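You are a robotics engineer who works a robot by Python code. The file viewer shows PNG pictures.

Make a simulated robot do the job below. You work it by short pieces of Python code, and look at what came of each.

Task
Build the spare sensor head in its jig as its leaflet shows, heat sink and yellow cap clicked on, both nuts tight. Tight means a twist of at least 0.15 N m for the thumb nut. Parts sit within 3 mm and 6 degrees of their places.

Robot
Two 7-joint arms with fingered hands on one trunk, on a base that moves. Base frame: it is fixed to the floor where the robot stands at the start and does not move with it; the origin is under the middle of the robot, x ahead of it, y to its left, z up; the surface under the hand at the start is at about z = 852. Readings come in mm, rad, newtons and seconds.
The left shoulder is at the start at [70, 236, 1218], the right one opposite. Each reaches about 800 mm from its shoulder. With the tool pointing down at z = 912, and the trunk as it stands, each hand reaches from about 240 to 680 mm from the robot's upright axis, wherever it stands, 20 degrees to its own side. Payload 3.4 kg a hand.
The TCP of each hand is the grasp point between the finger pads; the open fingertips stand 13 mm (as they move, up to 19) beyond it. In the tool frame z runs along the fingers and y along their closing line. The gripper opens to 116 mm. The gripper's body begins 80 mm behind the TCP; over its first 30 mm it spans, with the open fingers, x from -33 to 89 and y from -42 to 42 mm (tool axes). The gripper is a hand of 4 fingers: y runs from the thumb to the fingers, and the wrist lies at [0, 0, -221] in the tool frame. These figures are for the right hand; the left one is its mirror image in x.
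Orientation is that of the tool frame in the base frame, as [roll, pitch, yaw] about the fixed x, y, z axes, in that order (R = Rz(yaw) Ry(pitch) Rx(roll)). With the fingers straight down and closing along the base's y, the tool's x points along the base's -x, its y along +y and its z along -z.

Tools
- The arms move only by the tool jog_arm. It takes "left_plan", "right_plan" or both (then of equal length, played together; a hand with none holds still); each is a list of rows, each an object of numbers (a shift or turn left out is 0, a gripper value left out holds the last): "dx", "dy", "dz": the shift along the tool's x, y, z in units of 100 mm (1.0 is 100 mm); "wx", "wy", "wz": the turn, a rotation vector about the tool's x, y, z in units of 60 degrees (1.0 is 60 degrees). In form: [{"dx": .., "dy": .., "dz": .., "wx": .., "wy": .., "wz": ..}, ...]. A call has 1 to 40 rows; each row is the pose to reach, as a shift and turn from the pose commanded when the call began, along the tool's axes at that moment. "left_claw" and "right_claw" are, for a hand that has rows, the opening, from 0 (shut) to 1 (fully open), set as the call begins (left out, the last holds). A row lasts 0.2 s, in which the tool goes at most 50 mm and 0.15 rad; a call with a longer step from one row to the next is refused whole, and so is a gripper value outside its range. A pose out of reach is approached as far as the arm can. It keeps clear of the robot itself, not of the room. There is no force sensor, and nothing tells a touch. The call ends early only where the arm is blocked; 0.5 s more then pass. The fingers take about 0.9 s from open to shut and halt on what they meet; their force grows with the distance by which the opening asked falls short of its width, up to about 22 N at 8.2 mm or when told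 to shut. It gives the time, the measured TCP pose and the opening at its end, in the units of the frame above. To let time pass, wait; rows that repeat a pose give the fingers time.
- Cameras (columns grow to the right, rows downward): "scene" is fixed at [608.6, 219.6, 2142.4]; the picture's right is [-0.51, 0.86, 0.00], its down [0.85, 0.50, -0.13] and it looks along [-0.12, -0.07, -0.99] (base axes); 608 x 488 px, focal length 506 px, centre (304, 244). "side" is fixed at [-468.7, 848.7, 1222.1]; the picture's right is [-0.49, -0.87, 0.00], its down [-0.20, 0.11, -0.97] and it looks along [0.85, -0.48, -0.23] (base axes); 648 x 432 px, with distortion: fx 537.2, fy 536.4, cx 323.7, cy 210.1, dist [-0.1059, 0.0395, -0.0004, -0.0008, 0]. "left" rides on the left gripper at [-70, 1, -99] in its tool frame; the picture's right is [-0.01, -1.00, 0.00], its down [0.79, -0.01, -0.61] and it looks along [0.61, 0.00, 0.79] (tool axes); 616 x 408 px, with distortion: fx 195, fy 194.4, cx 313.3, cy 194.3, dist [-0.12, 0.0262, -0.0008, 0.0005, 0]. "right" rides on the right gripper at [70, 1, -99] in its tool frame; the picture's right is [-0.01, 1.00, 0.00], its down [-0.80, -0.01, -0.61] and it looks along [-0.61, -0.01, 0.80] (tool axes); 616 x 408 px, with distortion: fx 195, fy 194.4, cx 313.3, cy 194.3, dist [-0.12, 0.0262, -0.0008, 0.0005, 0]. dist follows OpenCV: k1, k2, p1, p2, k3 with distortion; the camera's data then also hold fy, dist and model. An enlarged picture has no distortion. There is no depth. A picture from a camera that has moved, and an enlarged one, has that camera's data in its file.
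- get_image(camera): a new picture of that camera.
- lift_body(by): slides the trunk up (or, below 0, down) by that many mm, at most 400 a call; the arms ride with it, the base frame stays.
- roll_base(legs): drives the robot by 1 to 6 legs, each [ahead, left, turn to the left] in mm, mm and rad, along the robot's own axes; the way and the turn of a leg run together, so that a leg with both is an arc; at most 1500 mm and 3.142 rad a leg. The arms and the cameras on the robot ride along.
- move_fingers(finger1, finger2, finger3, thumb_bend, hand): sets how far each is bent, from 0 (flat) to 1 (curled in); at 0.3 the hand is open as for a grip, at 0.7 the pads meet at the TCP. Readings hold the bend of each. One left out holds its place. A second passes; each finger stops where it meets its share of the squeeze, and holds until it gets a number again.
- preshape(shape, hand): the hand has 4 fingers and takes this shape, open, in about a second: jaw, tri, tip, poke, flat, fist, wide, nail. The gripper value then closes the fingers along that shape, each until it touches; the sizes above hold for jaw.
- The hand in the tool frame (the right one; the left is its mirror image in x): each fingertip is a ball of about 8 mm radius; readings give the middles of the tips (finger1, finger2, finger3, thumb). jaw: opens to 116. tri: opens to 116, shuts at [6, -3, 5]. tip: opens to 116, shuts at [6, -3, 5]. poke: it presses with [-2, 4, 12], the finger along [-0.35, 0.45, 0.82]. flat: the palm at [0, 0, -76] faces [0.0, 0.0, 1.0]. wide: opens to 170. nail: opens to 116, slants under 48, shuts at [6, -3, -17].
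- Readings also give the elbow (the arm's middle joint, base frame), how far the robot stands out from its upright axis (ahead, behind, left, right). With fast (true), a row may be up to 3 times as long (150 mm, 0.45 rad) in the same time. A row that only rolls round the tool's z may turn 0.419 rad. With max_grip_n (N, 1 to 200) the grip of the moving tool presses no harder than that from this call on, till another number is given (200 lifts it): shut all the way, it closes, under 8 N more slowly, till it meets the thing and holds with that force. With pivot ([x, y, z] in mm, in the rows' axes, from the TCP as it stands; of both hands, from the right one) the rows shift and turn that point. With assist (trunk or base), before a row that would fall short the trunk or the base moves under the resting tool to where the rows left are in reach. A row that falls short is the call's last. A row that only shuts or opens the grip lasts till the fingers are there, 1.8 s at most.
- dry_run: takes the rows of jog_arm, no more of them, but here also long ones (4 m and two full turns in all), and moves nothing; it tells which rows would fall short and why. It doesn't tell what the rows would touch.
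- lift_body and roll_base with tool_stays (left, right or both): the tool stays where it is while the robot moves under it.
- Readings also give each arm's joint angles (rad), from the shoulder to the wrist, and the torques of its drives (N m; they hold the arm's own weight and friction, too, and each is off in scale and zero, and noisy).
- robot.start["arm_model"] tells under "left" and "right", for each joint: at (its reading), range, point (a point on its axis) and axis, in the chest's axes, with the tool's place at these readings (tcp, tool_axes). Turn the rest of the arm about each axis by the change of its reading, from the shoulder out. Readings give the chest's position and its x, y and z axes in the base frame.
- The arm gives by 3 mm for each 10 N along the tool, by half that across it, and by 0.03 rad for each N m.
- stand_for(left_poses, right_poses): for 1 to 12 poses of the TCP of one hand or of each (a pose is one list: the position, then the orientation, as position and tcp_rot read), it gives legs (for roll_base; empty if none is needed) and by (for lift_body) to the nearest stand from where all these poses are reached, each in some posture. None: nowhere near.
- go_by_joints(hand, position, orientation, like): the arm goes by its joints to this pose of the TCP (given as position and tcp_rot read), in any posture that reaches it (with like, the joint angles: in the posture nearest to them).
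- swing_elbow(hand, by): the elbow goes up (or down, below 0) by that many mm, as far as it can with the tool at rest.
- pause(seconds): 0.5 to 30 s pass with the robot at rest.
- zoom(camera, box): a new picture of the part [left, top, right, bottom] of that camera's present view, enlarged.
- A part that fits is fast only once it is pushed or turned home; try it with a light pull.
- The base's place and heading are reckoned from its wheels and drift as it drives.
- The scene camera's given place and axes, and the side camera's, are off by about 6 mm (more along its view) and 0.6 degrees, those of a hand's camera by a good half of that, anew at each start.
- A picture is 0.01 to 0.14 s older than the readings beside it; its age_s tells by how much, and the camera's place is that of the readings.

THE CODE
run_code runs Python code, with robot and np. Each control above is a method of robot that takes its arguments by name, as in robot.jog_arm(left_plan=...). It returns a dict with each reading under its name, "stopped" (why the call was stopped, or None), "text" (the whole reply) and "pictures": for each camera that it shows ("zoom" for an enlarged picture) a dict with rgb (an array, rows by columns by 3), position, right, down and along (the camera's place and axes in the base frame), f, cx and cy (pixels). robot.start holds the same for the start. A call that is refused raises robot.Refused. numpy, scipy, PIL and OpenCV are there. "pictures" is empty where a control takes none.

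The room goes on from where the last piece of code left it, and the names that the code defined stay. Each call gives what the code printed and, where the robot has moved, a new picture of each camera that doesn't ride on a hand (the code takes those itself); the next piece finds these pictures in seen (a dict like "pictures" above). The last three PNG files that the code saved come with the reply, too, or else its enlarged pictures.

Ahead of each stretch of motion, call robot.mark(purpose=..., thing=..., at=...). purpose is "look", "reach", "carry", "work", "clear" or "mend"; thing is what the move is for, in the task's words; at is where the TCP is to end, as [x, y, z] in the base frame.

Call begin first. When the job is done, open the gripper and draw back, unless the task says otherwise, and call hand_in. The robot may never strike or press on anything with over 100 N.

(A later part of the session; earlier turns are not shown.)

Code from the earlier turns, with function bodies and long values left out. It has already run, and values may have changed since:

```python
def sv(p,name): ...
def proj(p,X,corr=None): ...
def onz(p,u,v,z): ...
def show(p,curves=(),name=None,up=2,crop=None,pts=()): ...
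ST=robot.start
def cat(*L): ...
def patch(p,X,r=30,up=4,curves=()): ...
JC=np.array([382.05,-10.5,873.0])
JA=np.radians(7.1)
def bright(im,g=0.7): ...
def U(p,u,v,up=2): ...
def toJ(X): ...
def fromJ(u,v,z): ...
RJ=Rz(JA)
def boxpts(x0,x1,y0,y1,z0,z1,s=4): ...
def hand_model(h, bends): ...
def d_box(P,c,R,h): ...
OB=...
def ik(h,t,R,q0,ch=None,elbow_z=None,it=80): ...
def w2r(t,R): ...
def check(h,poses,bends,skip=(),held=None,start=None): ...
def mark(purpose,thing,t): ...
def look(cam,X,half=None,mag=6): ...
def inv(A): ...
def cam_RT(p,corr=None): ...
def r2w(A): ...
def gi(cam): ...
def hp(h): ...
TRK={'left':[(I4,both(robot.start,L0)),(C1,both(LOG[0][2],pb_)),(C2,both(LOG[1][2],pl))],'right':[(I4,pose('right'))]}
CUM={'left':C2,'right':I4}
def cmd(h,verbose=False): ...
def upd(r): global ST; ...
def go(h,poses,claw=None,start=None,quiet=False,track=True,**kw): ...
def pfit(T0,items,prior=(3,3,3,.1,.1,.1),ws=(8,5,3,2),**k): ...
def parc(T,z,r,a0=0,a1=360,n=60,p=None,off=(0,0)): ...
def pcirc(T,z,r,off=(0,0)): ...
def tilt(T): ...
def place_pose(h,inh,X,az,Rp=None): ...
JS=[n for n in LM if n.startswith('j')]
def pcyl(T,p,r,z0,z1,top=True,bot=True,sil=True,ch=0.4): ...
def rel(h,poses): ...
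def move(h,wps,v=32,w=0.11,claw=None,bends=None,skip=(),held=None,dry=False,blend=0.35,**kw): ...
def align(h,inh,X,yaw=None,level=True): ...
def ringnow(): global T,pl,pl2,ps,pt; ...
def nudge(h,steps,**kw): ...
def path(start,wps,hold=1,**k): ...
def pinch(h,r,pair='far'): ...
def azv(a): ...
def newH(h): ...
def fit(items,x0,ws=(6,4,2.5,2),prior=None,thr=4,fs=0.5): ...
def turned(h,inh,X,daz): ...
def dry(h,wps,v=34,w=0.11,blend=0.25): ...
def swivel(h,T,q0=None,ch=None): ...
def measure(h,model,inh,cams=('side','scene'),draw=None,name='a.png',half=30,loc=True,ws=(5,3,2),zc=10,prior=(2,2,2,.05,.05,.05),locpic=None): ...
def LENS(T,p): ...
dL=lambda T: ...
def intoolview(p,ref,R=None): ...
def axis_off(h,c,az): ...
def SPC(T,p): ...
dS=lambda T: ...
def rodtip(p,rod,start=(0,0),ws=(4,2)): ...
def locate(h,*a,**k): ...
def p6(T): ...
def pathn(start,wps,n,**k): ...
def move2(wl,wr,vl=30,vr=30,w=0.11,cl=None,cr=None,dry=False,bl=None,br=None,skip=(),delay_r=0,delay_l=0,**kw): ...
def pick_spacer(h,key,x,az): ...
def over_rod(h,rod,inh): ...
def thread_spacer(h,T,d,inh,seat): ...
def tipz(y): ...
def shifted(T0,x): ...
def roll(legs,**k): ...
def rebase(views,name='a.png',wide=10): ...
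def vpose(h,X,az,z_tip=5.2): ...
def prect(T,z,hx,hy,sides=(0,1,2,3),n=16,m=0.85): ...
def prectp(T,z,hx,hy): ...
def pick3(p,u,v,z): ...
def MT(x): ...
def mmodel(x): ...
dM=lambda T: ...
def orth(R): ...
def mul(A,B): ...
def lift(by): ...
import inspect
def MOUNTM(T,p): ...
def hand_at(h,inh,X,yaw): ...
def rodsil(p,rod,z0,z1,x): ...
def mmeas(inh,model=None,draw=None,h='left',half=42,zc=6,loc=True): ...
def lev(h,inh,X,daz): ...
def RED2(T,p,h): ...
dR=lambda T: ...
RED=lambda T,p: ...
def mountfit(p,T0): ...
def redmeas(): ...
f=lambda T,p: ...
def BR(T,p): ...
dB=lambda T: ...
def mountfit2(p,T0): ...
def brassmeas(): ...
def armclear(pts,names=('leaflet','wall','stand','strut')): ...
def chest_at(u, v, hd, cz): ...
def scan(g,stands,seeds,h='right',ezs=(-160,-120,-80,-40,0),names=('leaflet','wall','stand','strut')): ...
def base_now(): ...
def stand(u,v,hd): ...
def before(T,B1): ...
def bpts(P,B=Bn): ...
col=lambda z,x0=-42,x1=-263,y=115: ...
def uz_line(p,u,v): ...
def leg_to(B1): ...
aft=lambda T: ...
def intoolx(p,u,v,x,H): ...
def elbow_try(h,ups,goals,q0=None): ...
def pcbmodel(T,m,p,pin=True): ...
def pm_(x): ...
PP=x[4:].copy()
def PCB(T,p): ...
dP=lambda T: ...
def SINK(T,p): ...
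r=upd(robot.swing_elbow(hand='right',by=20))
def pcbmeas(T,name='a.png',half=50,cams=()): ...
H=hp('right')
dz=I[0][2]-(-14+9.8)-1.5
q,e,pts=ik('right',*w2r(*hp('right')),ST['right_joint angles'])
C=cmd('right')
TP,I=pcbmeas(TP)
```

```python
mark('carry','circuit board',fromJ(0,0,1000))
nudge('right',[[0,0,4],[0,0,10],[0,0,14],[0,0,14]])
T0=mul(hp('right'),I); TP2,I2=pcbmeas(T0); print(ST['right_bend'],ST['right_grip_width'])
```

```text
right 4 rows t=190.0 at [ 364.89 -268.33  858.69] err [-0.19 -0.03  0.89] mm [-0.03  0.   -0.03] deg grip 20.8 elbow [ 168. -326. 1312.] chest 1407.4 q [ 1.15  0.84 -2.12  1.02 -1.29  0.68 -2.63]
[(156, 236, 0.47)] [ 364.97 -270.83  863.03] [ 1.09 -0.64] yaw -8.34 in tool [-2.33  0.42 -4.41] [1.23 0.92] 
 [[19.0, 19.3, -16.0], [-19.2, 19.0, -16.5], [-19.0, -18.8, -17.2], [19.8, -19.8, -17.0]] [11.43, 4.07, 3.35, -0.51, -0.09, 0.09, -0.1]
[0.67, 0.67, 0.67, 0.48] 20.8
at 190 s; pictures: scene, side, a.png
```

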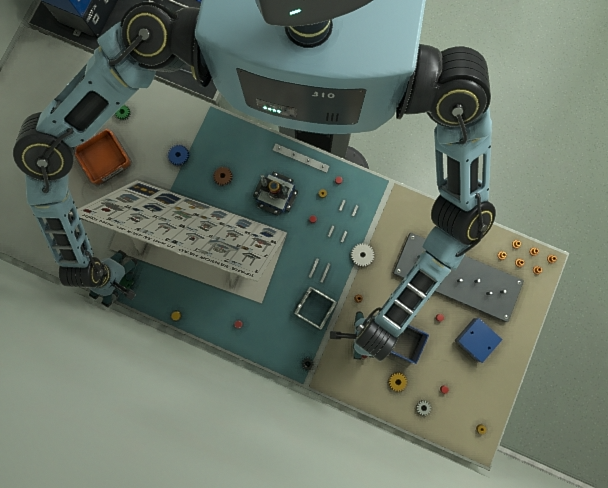

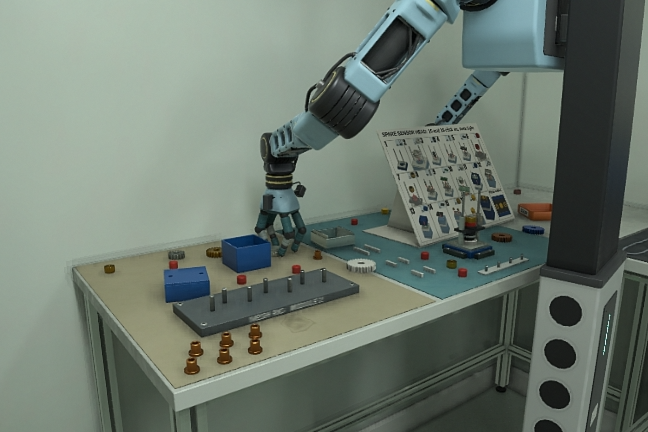

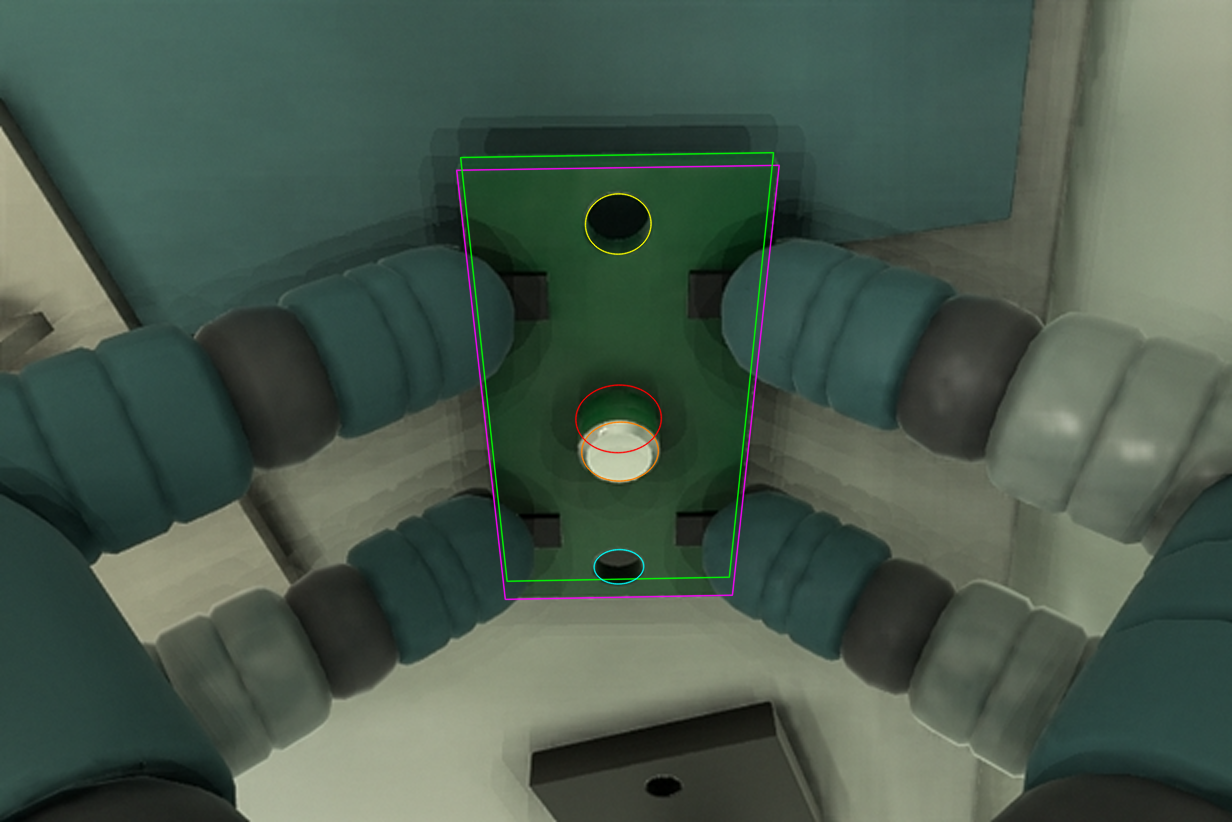

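```python
INHP=I2; PREF=pcbmeas.P[0]
print(ST['trunk travel left (down, up)'])
lift(24)
TP2,I3=pcbmeas(mul(hp('right'),INHP)); print(ST['right_bend'],ST['right_grip_width'])
hovP=align('right',I3,fromJ(-0.7,0.6,1002),JA); print(toJ(hovP[0]))
HR=hp('right')
wr=[(HR[0]+RJ@[-8,0,120],HR[1]),(fromJ(350,-280,1150),HR[1]),(fromJ(200,-200,1150),hovP[1]),(fromJ(70,-70,1050),hovP[1]),(hovP[0]+[0,0,14],hovP[1]),hovP]
heldP=I3[0]+boxpts(-17,17,-34,34,0,4)[:,:3]@I3[1].T
move('right',wr,v=30,held=heldP,bends=[.5]*4,skip=('table','pcb','strut'),dry=True);
```

```text
[-914.0, 26.0]
chest 1431.4 t 191.1
[(166, 236, 0.51)] [ 366.44 -270.23  886.39] [ 0.68 -0.28] yaw -8.20 in tool [-2.7   0.48 -3.92] [1.51 0.44] 
 [[19.0, 19.3, -16.0], [-19.2, 19.0, -16.5], [-19.0, -18.8, -17.2], [19.8, -19.8, -17.0]] [11.11, 4.58, 2.87, -0.57, -0.22, 0.02, -0.06]
[0.67, 0.67, 0.67, 0.48] 20.8
[ -1.16   3.4  998.15]
clear [(6.0, 'held:rodL', 28), (6.0, 'held:rodR', 28), (10.0, 'wall', 0, [19.0, 53.0, -41.0]), (12.7, 'leaflet', 15, [-19.0, 37.0, 5.0])]
30 right hand would fall short: row 18, 19, 20, 21, 22, 23, 24, 25, 26, 27, 28, 29, 30 (row 18: joint 4 at its end (1 is at the shoulder); short by 10.0 mm and 0.0 rad; another posture of the arm reaches the last pose; with assist the robot looks for a place from which the rows are in reach) [ 1.15  0.39 -2.19  2.32 -2.43  1.33 -0.74] 52.1 elbow [ 199. -213. 1309.]
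at 191 s; pictures: scene, side, a.png
```

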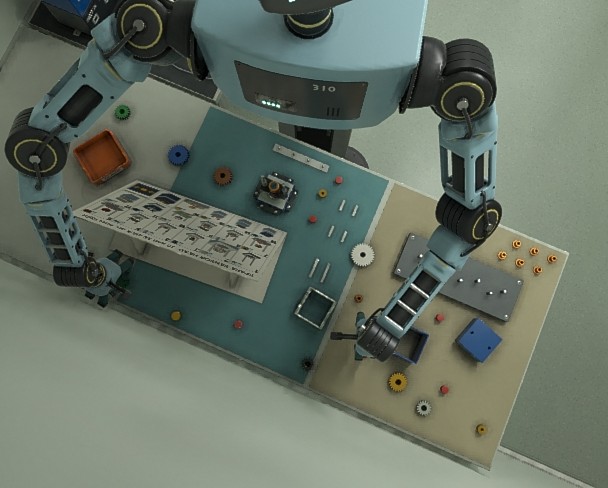

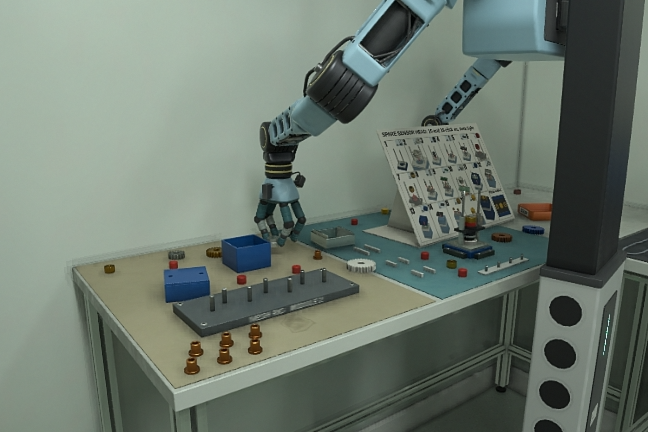

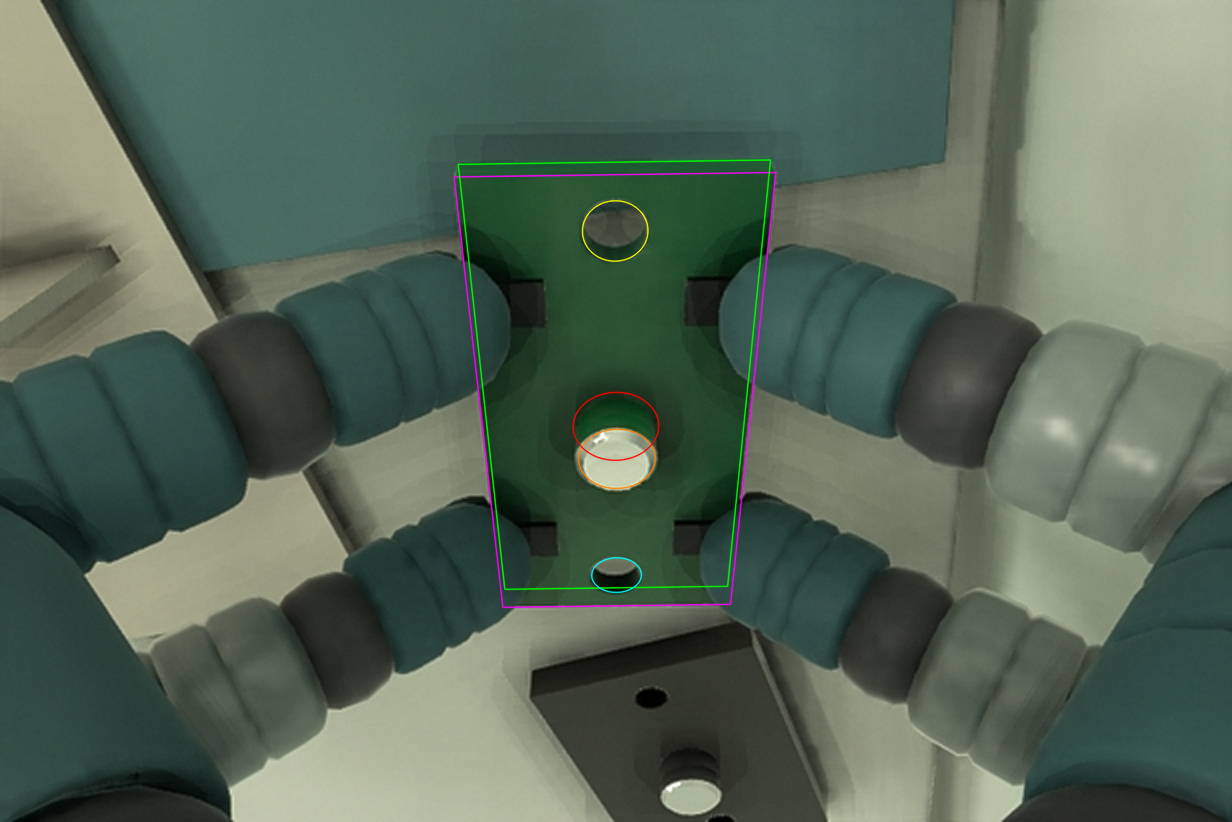

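```python
wr=[(HR[0]+RJ@[-8,0,130],HR[1]),(fromJ(352,-230,1150),HR[1]),(fromJ(215,-40,1150),hovP[1]),(fromJ(70,10,1045),hovP[1]),(hovP[0]+[0,0,12],hovP[1]),hovP]
pp=move('right',wr,v=30,held=heldP,bends=[.5]*4,skip=('table','pcb','strut'),dry=True)
q=np.array(ST['right_joint angles'])
for i,T in enumerate(pp):
    q,e,pts=ik('right',*w2r(*T),q)
    if i%3==0 or i==len(pp)-1: print(i,toJ(T[0]).round(0),q.round(2),round(e,1),toJ(r2w((pts[3],np.eye(3)))[0]).round(0),armclear(pts,('leaflet',)))
print(robot.stand_for(right_poses=[p6(hovP),p6((hovP[0]-[0,0,62],hovP[1]))])['text'][:500])
```

```text
clear [(2.9, 'leaflet', 19, [-19.0, 37.0, 5.0]), (6.0, 'held:rodL', 29), (6.0, 'held:rodR', 29), (10.0, 'wall', 0, [19.0, 53.0, -41.0])]
31 every row is in reach [ 1.28  0.29 -2.29  2.32 -2.38  1.23 -0.63] 0.0 elbow [ 211. -185. 1336.]
0 [ 366. -267.  887.] [ 1.17  0.84 -2.13  1.03 -1.29  0.69 -2.63] 0.0 [ 172. -328. 1337.] [(180, 'leaflet'), (29, 'leaflet')]
3 [ 362. -267.  954.] [ 1.4   1.01 -2.2   1.33 -1.43  0.78 -2.48] 0.0 [ 160. -364. 1385.] [(230, 'leaflet'), (68, 'leaflet')]
6 [ 357. -259. 1040.] [ 1.65  1.18 -2.2   1.59 -1.52  0.99 -2.38] 0.0 [ 134. -396. 1423.] [(279, 'leaflet'), (130, 'leaflet')]
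9 [ 352. -235. 1122.] [ 1.83  1.26 -2.15  1.76 -1.53  1.22 -2.29] 0.0 [ 117. -409. 1443.] [(306, 'leaflet'), (200, 'leaflet')]
12 [ 316. -180. 1150.] [ 1.89  1.24 -2.12  1.97 -1.56  1.28 -2.1 ] 0.0 [ 120. -407. 1451.] [(311, 'leaflet'), (216, 'leaflet')]
15 [ 265. -110. 1150.] [ 1.88  1.11 -2.11  2.15 -1.6   1.25 -1.84] 0.0 [ 146. -383. 1460.] [(306, 'leaflet'), (208, 'leaflet')]
18 [ 211.  -48. 1140.] [ 1.83  0.91 -2.09  2.27 -1.66  1.21 -1.56] 0.0 [ 181. -339. 1465.] [(299, 'leaflet'), (199, 'leaflet')]
21 [ 145.  -16. 1100.] [ 1.71  0.72 -2.13  2.35 -1.85  1.15 -1.23] 0.0 [ 208. -292. 1446.] [(275, 'leaflet'), (177, 'leaflet')]
24 [  77.    6. 1051.] [ 1.52  0.48 -2.18  2.35 -2.1   1.16 -0.91] 0.0 [ 223. -232. 1401.] [(229, 'leaflet'), (176, 'leaflet')]
27 [   5.    4. 1013.] [ 1.32  0.31 -2.26  2.35 -2.34  1.24 -0.64] 0.0 [ 215. -189. 1348.] [(176, 'leaflet'), (170, 'leaflet')]
30 [ -1.   3. 998.] [ 1.28  0.29 -2.29  2.32 -2.38  1.23 -0.63] 0.0 [ 211. -185. 1336.] [(165, 'leaflet'), (162, 'leaflet')]
legs: []
by: 0.0
at 191 s; pictures: scene, side
```

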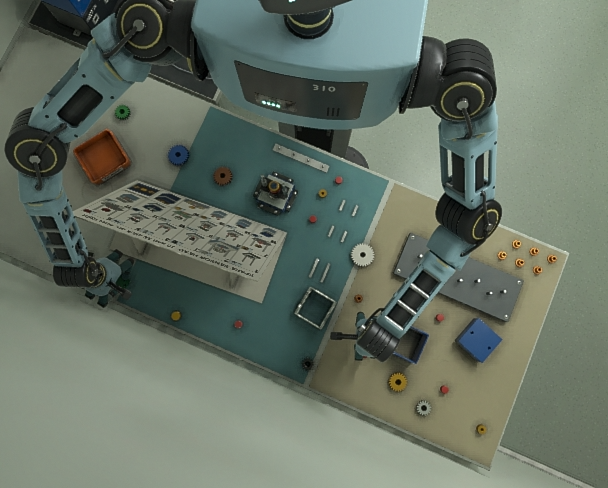

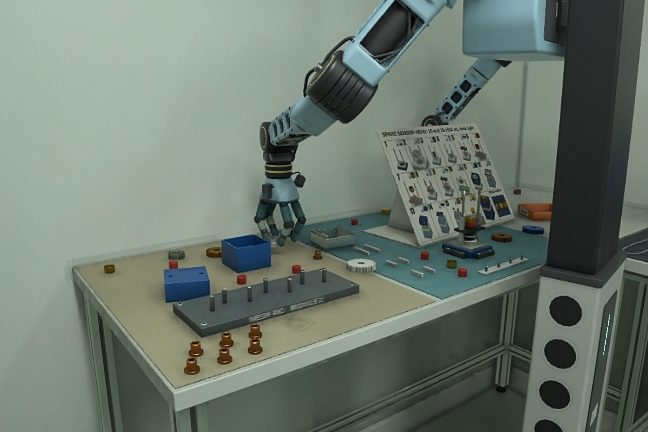

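```python
def finger_pts(b):
    if isinstance(b,tuple): T=np.array(b,float)
    else: T=np.array([66.2-(b-0.3)/0.4*58.2,5.2])
    B=np.array([26.5,-79.5]); d=T-B; Rr=min(np.linalg.norm(d),95.2)
    a=np.arctan2(d[0],d[1])+np.arccos((46.3**2+Rr**2-49**2)/(2*46.3*Rr)); return B,B+46.3*np.array([np.sin(a),np.cos(a)]),T
NB=[(19.2,-16.7)]*4
wr=[(HR[0]+RJ@[-10,0,130],HR[1]),(fromJ(350,-235,1150),HR[1]),(fromJ(185,-25,1150),hovP[1]),(fromJ(55,10,1040),hovP[1]),(hovP[0]+[0,0,12],hovP[1]),hovP]
pp=move('right',wr,v=30,held=heldP,bends=NB,skip=('table','pcb','strut'),dry=True)
print(check('right',pp[4:],NB,skip=('table','pcb','strut','rodL','rodR'),held=heldP,start=pp[3]))
```

```text
clear [(4.3, 'wall', 0, [19.0, 58.0, -46.0]), (6.0, 'held:rodL', 29), (6.0, 'held:rodR', 29), (17.2, 'rodL', 29, [19.0, 19.0, -17.0])]
31 every row is in reach [ 1.29  0.29 -2.29  2.32 -2.38  1.23 -0.62] 0.0 elbow [ 212. -183. 1338.]
[(10.7, 'wall', 0, [19.0, 58.0, -46.0]), (20.1, 'leaflet', 3, [-19.0, -58.0, -46.0]), (34.4, 'held:leaflet', 14), (60.5, 'held:wall', 0), (62.5, 'held:sp2', 25), (62.5, 'held:sp3', 25)]
at 191 s; pictures: scene, side
```

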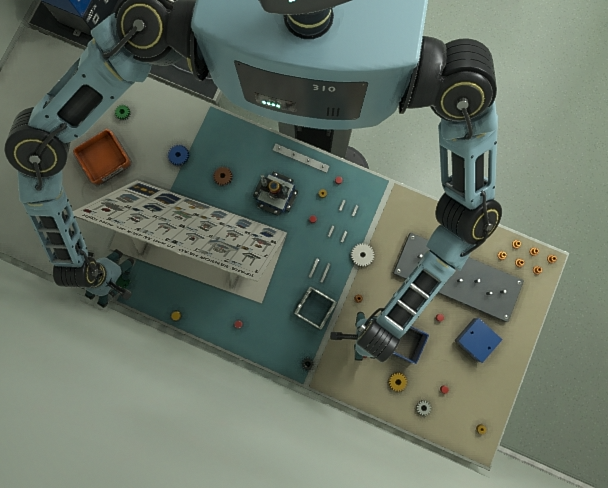

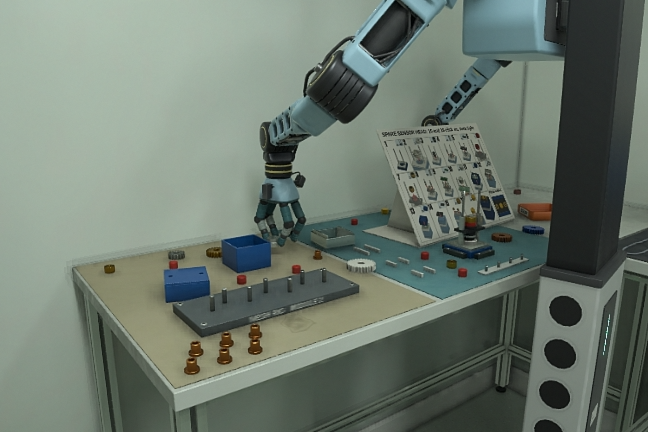

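```python
hovP=align('right',I3,fromJ(-0.7,0.6,1003.5),JA)
wr[-2:]=[(hovP[0]+[0,0,12],hovP[1]),hovP]
move('right',wr,v=30)
print(ST['right_fingertips'])
p=look('right',fromJ(0,0,865),half=75); rebase([('right',p,JS)],name='b.png')
locate('right',p)
INHP=I3
TP2,I=mmeas(INHP,PCB,dP,h='right',half=46,zc=2,loc=False)
```

```text
right 31 rows t=198.5 at [ -3.13   1.6  998.57] err [-1.04 -1.4  -0.9 ] mm [-0.16  0.13  0.1 ] deg grip 0.0 elbow [ 205. -197. 1322.] chest 1429.8 q [ 1.22  0.35 -2.24  2.33 -2.41  1.29 -0.68]
[[19.0, 4.9, -17.6], [-18.7, 5.6, -17.9], [-19.3, -5.5, -17.6], [19.3, -4.2, -16.6]]
base correction [-0.74 -0.28] -0.06 [('r', 'jf_r', 0.2), ('r', 'jl_f', 0.2), ('r', 'jl_n', 0.1), ('r', 'jn_l', 0.2), ('r', 'jn_r', 0.2), ('r', 'jr_n', 0.6)]
locate right [('jf_r', 0.4), ('jl_f', 0.1), ('jl_n', 0.2), ('jn_l', 0.1), ('jn_r', 0.2), ('jr_f', 1.4)] shift [-0.19 -0.1   0.08] mm [ 0.02 -0.02 -0.16] deg
[(40, 236, 0.51)] at [  -3.06   -1.99 1000.9 ] tilt [-0.26  4.43] yaw 1.20 in tool [-4.34  0.37 -2.36] torques [7.39, 0.92, 2.94, 3.76, -0.23, -0.09, -0.12]
at 198 s; pictures: scene, side, a.png, b.png
```

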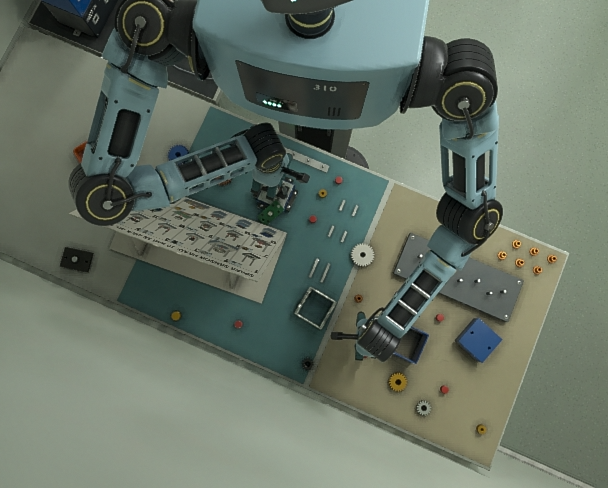

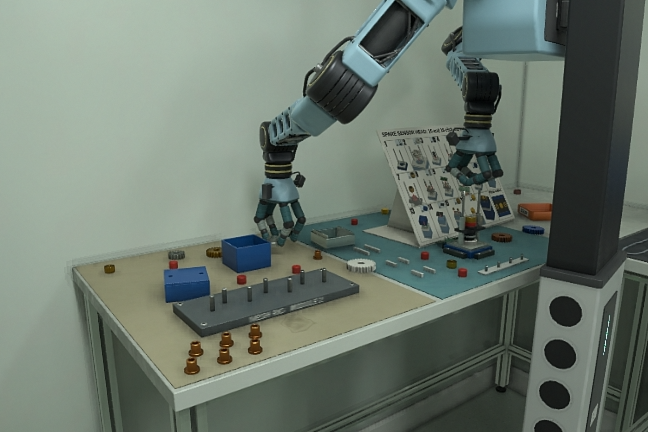

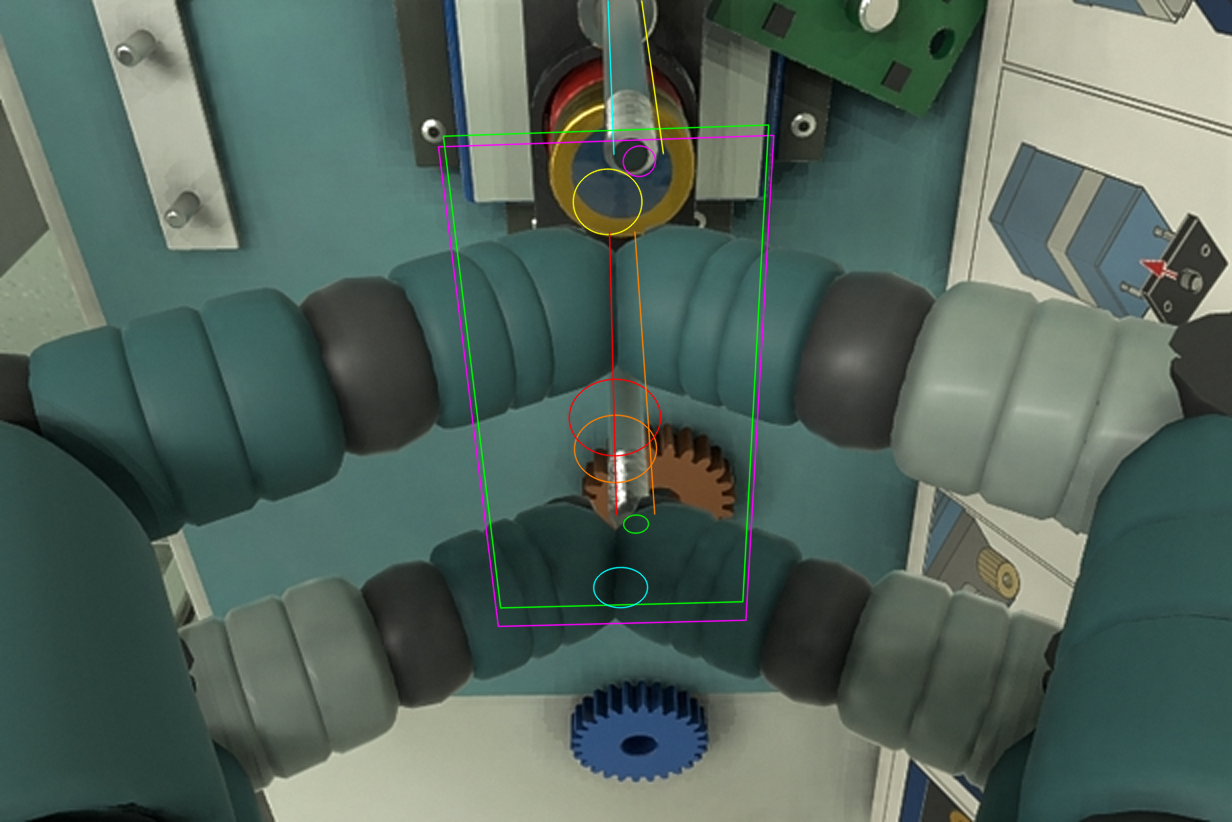

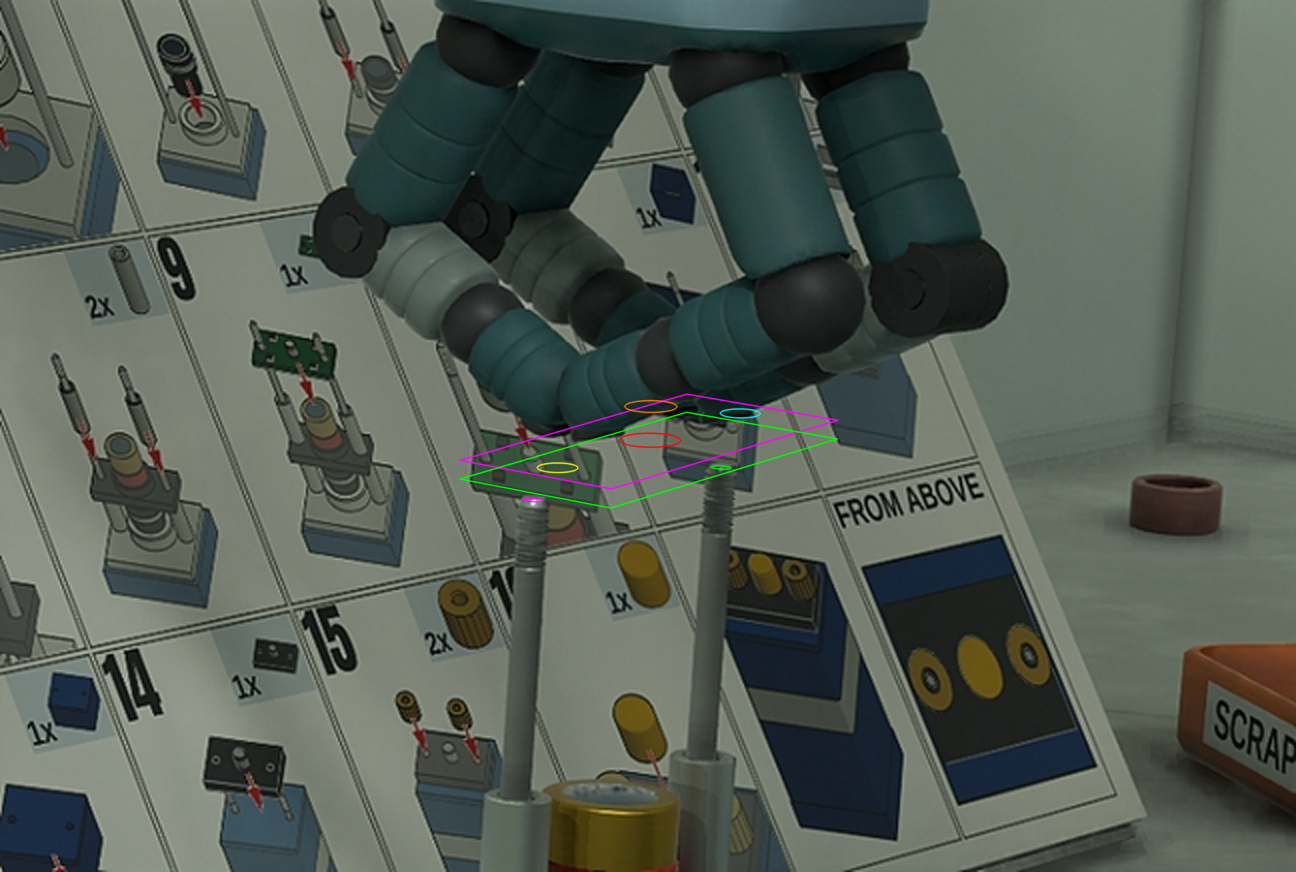

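```python
X=fromJ(50,10,865)
pr=look('right',X,half=50); ps=look('side',X); pc=look('scene',X)
show(pr,name='a.png'); sv(bright(patch(ps,X,r=160,up=3)),'b.png'); sv(bright(patch(pc,X,r=160,up=3)),'c.png')
```

```text
at 198 s; pictures: a.png, b.png, c.png
```

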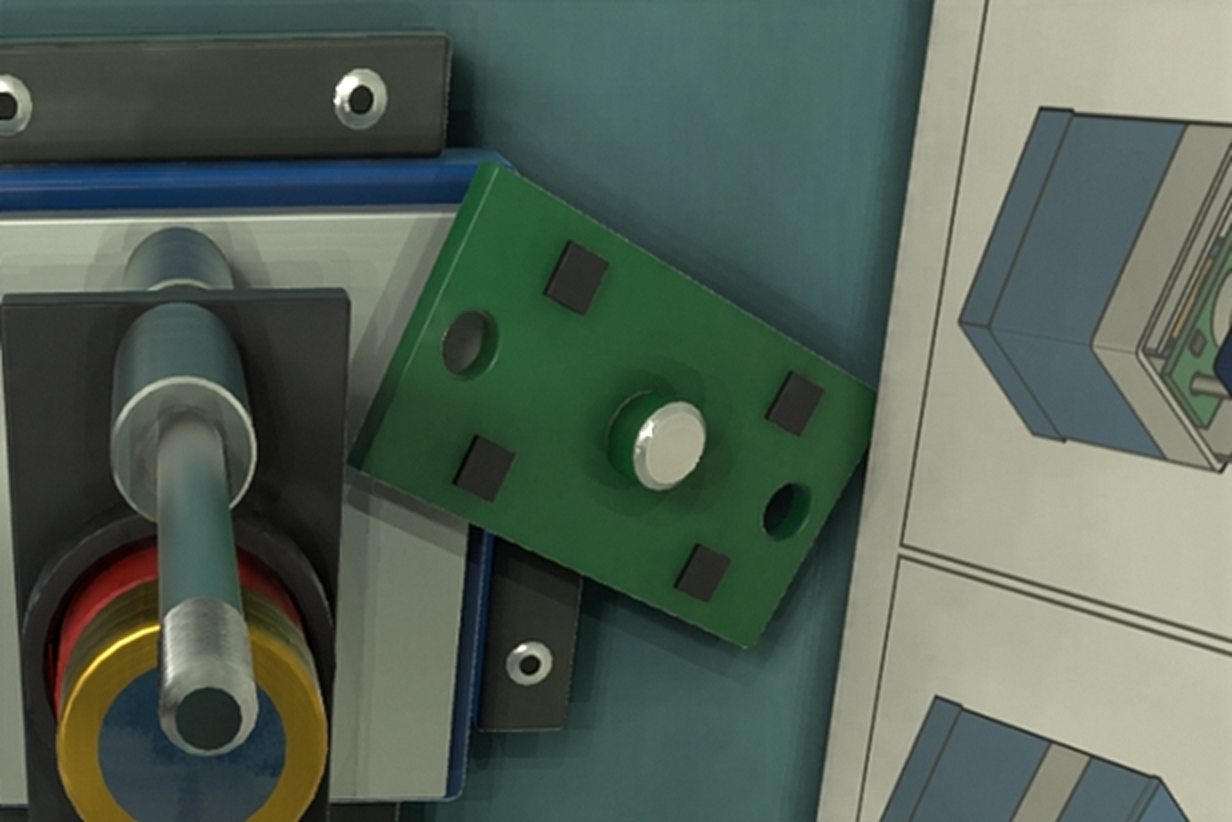

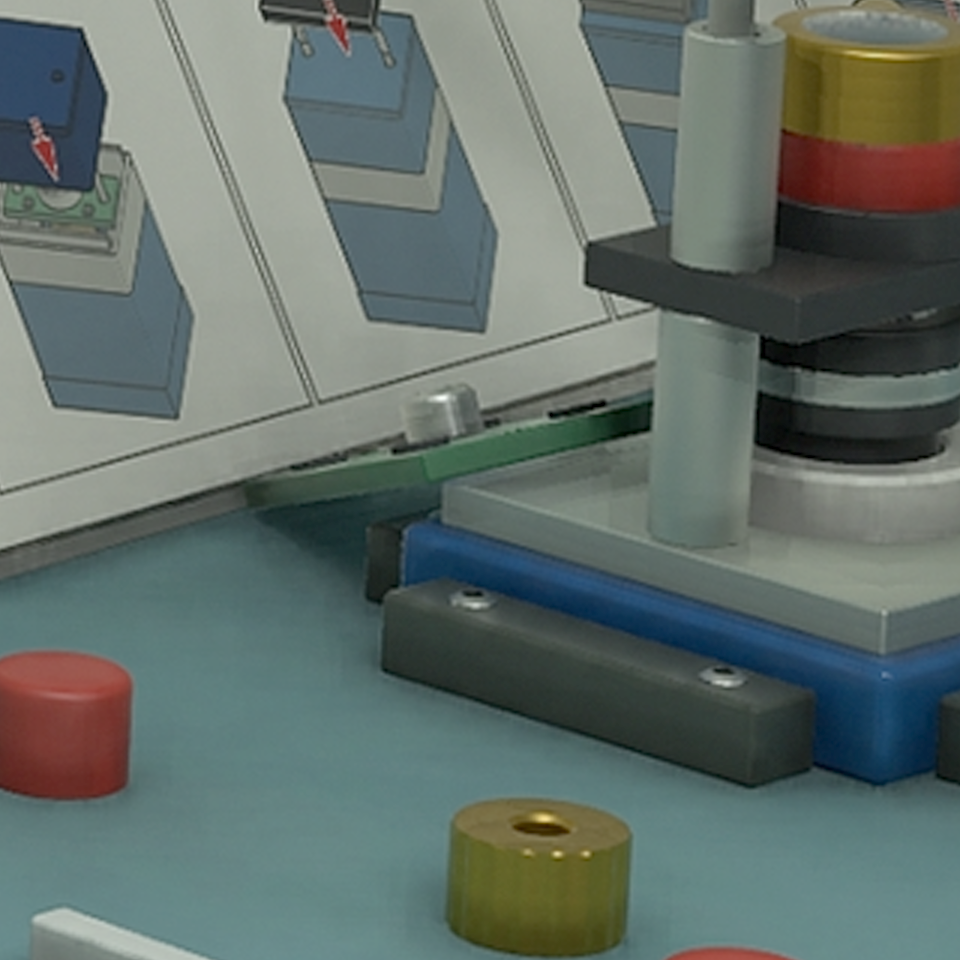

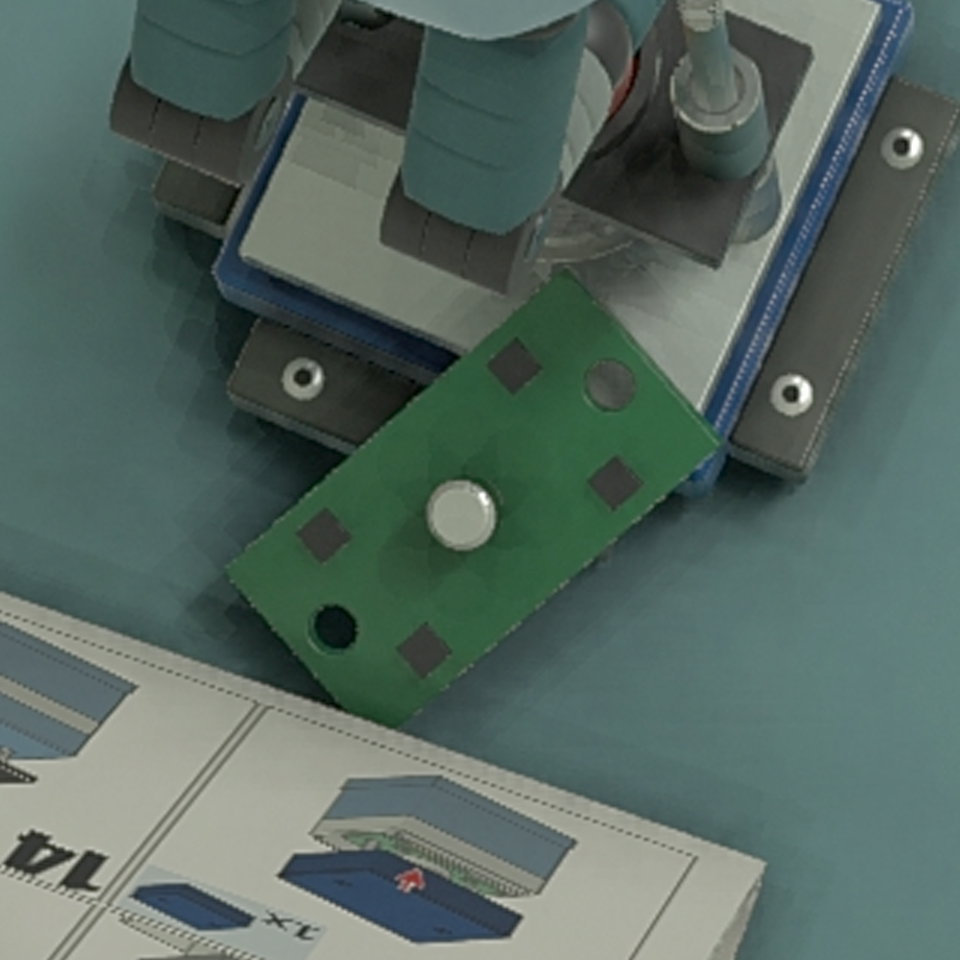

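```python
def tri2(pa,ua,pb,ub):
    ca=cam_RT(pa)[1]; cb=cam_RT(pb)[1]; da=onz(pa,*ua,860)-ca; db=onz(pb,*ub,860)-cb
    s=np.linalg.lstsq(np.c_[da,-db],cb-ca,rcond=None)[0]; return (ca+s[0]*da+cb+s[1]*db)/2
def unpatch(p,X,u,v,r=160,up=3):
    q=proj(p,X); u0=int(round((q[0]+.5)*up))-r*up; v0=int(round((q[1]+.5)*up))-r*up; return ((u+u0+.5)/up-.5,(v+v0+.5)/up-.5)
hA=tri2(pr,U(pr,470,344),pc,unpatch(pc,X,609,385)); hB=tri2(pr,U(pr,786,512),pc,unpatch(pc,X,333,629)); print(toJ(hA),toJ(hB),np.linalg.norm(hA-hB))
yv=(hA-hB)/np.linalg.norm(hA-hB); xv=np.cross(yv,[0,0,1]); xv/=np.linalg.norm(xv); R0_=np.stack([xv,yv,np.cross(xv,yv)],1)
T0=((hA+hB)/2-R0_[:,2]*3.7,R0_)
def PCBn(T,p):
    t,hx,hy,rh,hpin,rp,cx,cy,cs=PP
    if p['cam']=='side': return cat(prect(T,t,hx,hy,sides=(0,1,2,3)),prect(T,0,hx,hy,sides=(0,1,2,3)))
    L=[prect(T,t,hx,hy,n=20),parc(T,t,rh,off=(0,27.5),n=24),parc(T,t,rh,off=(0,-27.5),n=24)]
    return cat(*L,*[prect((T[0]+T[1]@[sx*cx,sy*cy,0],T[1]),t+1,cs,cs,n=4) for sx in(1,-1) for sy in(1,-1)])
TF=pfit(T0,[(p,lambda T,p=p:PCBn(T,p)) for p in (pr,pc)],prior=(4,4,4,.3,.3,.2),ws=(14,10,6,3,2),thr=2); print(fit.info,toJ(TF[0]),RJ.T@TF[1])
print('corners',[toJ(TF[0]+TF[1]@[sx*17.2,sy*34.1,0]).round(1).tolist() for sx in(1,-1) for sy in(1,-1)])
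# pin
xp=fit([(pr,lambda x:cat(parc(TF,PP[0]+x[0],x[1],n=40),parc(TF,PP[0]+x[0]-x[3],x[2],110,250,20,pr),parc(TF,PP[0],x[2],-60,60,16,pr)))],[6.8,4.1,5.0,.9],ws=(5,3,2),prior=[1,.5,.3,.5],thr=2); print('pin',xp,fit.info)
show(pr,dP(TF),name='a.png'); sv(bright(patch(ps,X,r=160,up=3,curves=dP(TF)[:2]+[pcirc(TF,PP[0]+xp[0],xp[1])])),'b.png')
g=np.stack(np.meshgrid(np.arange(-170,300,2.),np.arange(-260,260,2.),indexing='ij'),-1).reshape(-1,2); W=np.array([fromJ(u,v,856) for u,v in g])
for k,f in OB.items():
    m=f(W)<=0
    if m.any() and k not in('table',): print(k,g[m].min(0),g[m].max(0))
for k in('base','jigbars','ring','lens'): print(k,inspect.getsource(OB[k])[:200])
```

```text
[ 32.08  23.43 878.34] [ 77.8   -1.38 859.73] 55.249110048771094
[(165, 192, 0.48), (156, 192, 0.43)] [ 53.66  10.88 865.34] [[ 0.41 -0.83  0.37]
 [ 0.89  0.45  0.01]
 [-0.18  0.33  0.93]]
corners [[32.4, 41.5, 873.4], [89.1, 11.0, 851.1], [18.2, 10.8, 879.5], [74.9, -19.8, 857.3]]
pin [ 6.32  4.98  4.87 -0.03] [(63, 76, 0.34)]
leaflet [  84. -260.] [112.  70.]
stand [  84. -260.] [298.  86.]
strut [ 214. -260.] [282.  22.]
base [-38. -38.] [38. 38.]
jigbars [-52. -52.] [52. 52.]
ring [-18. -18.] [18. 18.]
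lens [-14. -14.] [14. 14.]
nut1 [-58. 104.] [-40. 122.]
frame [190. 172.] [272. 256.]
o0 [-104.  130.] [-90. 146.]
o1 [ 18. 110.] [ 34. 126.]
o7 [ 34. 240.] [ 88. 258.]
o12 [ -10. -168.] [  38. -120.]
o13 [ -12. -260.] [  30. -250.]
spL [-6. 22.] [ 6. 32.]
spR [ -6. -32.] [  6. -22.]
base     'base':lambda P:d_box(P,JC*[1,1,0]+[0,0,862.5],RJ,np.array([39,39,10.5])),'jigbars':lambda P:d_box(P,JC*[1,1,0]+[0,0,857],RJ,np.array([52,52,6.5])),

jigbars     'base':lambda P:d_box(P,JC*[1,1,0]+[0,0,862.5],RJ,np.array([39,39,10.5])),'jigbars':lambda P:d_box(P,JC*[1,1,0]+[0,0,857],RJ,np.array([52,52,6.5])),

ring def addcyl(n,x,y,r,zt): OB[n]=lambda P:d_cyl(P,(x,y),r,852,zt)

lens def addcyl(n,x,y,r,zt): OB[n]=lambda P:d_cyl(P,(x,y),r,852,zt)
at 198 s; pictures: a.png, b.png
```

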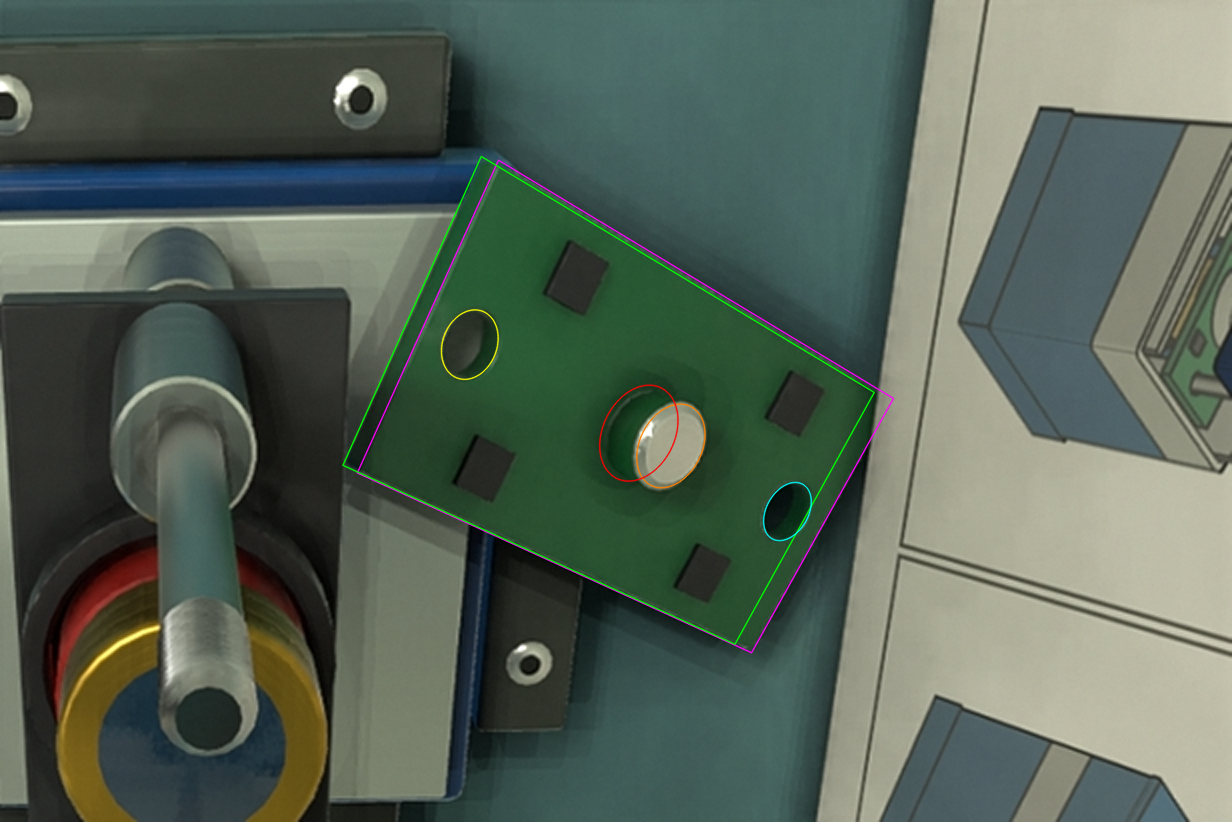

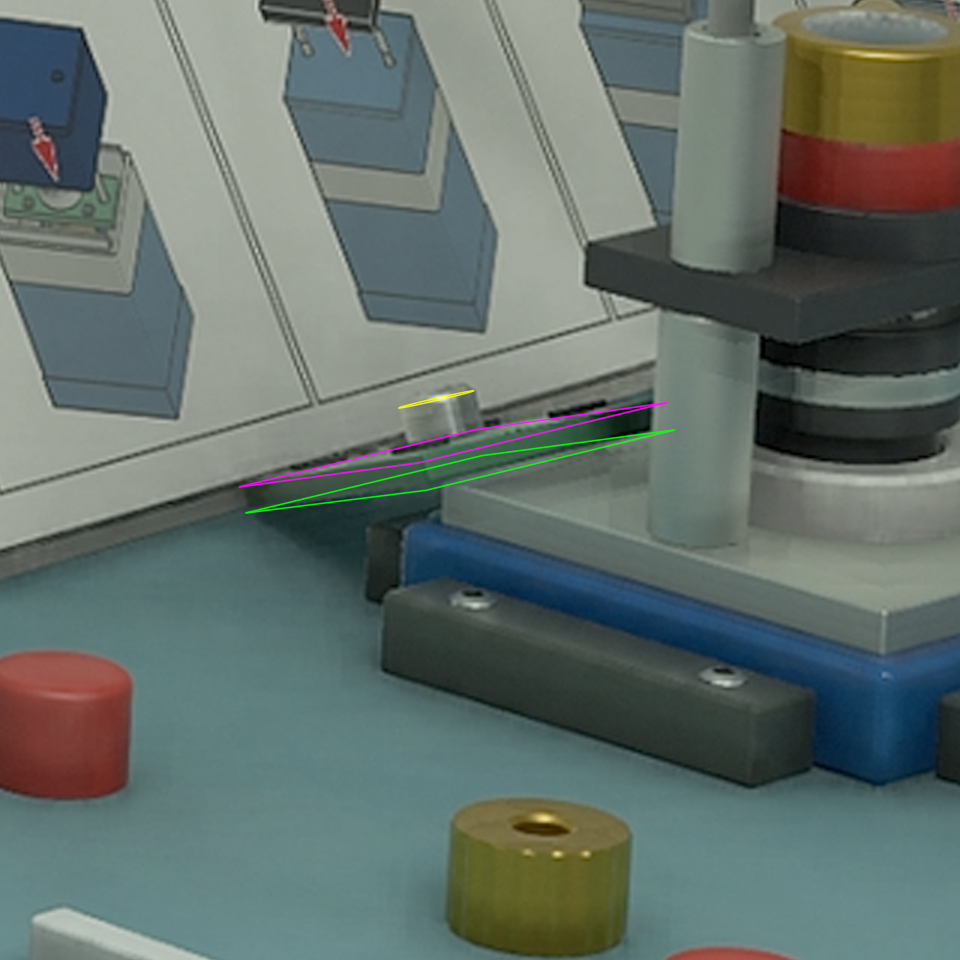

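```python
J0=JC*[1,1,0]
OB['base']=lambda P:np.minimum(d_box(P,J0+[0,0,870],RJ,np.array([35.5,35.5,3])),d_box(P,J0+[0,0,859],RJ,np.array([37.3,37.3,7.5]))-1.5)
OB['jigbars']=lambda P:np.min([d_box(P,J0+RJ@np.array([a*46,b*46,0])+[0,0,857.5],RJ,np.array([6.3 if a else 29,6.3 if b else 29,5.5])) for a,b in((1,0),(-1,0),(0,1),(0,-1))],0)
for k in('pcb','sink'): OB.pop(k,None)
del OB['strut']
def pinchpose(T,tau,flip,pair,s=-1.0,h=2.2,zt=5.6):
    """pinch across the board's x; tau>0 leans the wrist to the board's +y; flip picks the camera side"""
    t,R=T; x,y,n=R.T; ta=np.radians(tau); z=-(n*np.cos(ta)+y*np.sin(ta)); yy=x*flip; xx=np.cross(yy,z); Rt=np.stack([xx,yy,z],1)
    return t+s*y+h*n-Rt@np.array([19*pair,0,zt]),Rt
res=[]
for flip in(1,-1):
  for pair in(1,-1):
    for tau in range(-10,61,5):
      for ob in(.3,.45,.57,.64,.7):
        g=pinchpose(TF,tau,flip,pair); b=[.565,ob,ob,.565] if pair==1 else [ob,.565,.565,ob]
        M=hand_model('right',b); tipm=(np.abs(M[:,0]-19*pair)<1)&(M[:,2]>-8)&(M[:,3]<9.5); P=g[0]+M[:,:3]@g[1].T
        cl=sorted((round(float((f(P[~tipm])-M[~tipm,3]).min()),1),k) for k,f in OB.items())
        oth=(np.abs(M[:,0]+19*pair)<1)&(M[:,2]>-70); dp=(d_box(P[oth],TF[0]+TF[1][:,2]*1.8,TF[1],np.array([17.3,34.1,1.9]))-M[oth,3]).min()
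        res.append((min(cl[0][0],round(dp,1)),flip,pair,tau,ob,cl[:3],round(dp,1)))
for r_ in sorted(res,key=lambda r:-r[0])[:16]: print(r_)
```

```text
(-3.5, 1, 1, 40, 0.7, [(-3.5, 'leaflet'), (-1.1, 'rodL'), (-0.0, 'mount')], np.float64(15.2))
(-3.5, -1, -1, 40, 0.7, [(-3.5, 'leaflet'), (-1.1, 'rodL'), (-0.0, 'mount')], np.float64(15.2))
(-4.5, 1, 1, 45, 0.7, [(-4.5, 'brass'), (-3.4, 'mount'), (-1.9, 'red')], np.float64(17.7))
(np.float64(-4.5), 1, -1, -5, 0.64, [(-3.5, 'mount'), (-2.9, 'leaflet'), (-2.2, 'ring')], np.float64(-4.5))
(np.float64(-4.5), 1, -1, -5, 0.7, [(-2.9, 'leaflet'), (-0.5, 'mount'), (0.4, 'base')], np.float64(-4.5))
(np.float64(-4.5), -1, 1, -5, 0.64, [(-4.0, 'leaflet'), (-3.5, 'mount'), (-2.2, 'ring')], np.float64(-4.5))
(np.float64(-4.5), -1, 1, -5, 0.7, [(-4.0, 'leaflet'), (-0.5, 'mount'), (0.4, 'base')], np.float64(-4.5))
(-4.5, -1, -1, 45, 0.7, [(-4.5, 'brass'), (-3.4, 'mount'), (-1.9, 'red')], np.float64(17.7))
(np.float64(-5.1), 1, -1, 0, 0.7, [(-3.2, 'mount'), (-2.6, 'base'), (-0.1, 'lens')], np.float64(-5.1))
(np.float64(-5.1), -1, 1, 0, 0.7, [(-3.9, 'leaflet'), (-3.2, 'mount'), (-2.6, 'base')], np.float64(-5.1))
(-5.6, 1, 1, 35, 0.7, [(-5.6, 'leaflet'), (3.4, 'mount'), (6.0, 'base')], np.float64(12.6))
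(-5.6, 1, 1, 45, 0.64, [(-5.6, 'leaflet'), (-4.5, 'brass'), (-3.4, 'mount')], np.float64(17.7))
(-5.6, -1, -1, 35, 0.7, [(-5.6, 'leaflet'), (3.4, 'mount'), (6.0, 'base')], np.float64(12.6))
(-5.6, -1, -1, 45, 0.64, [(-5.6, 'leaflet'), (-4.5, 'brass'), (-3.4, 'mount')], np.float64(17.7))
(-5.9, 1, -1, 0, 0.64, [(-5.9, 'mount'), (-5.2, 'ring'), (-4.4, 'lens')], np.float64(-5.1))
(-5.9, -1, 1, 0, 0.64, [(-5.9, 'mount'), (-5.2, 'ring'), (-4.4, 'lens')], np.float64(-5.1))
at 198 s; pictures: none, as the robot has not moved
```

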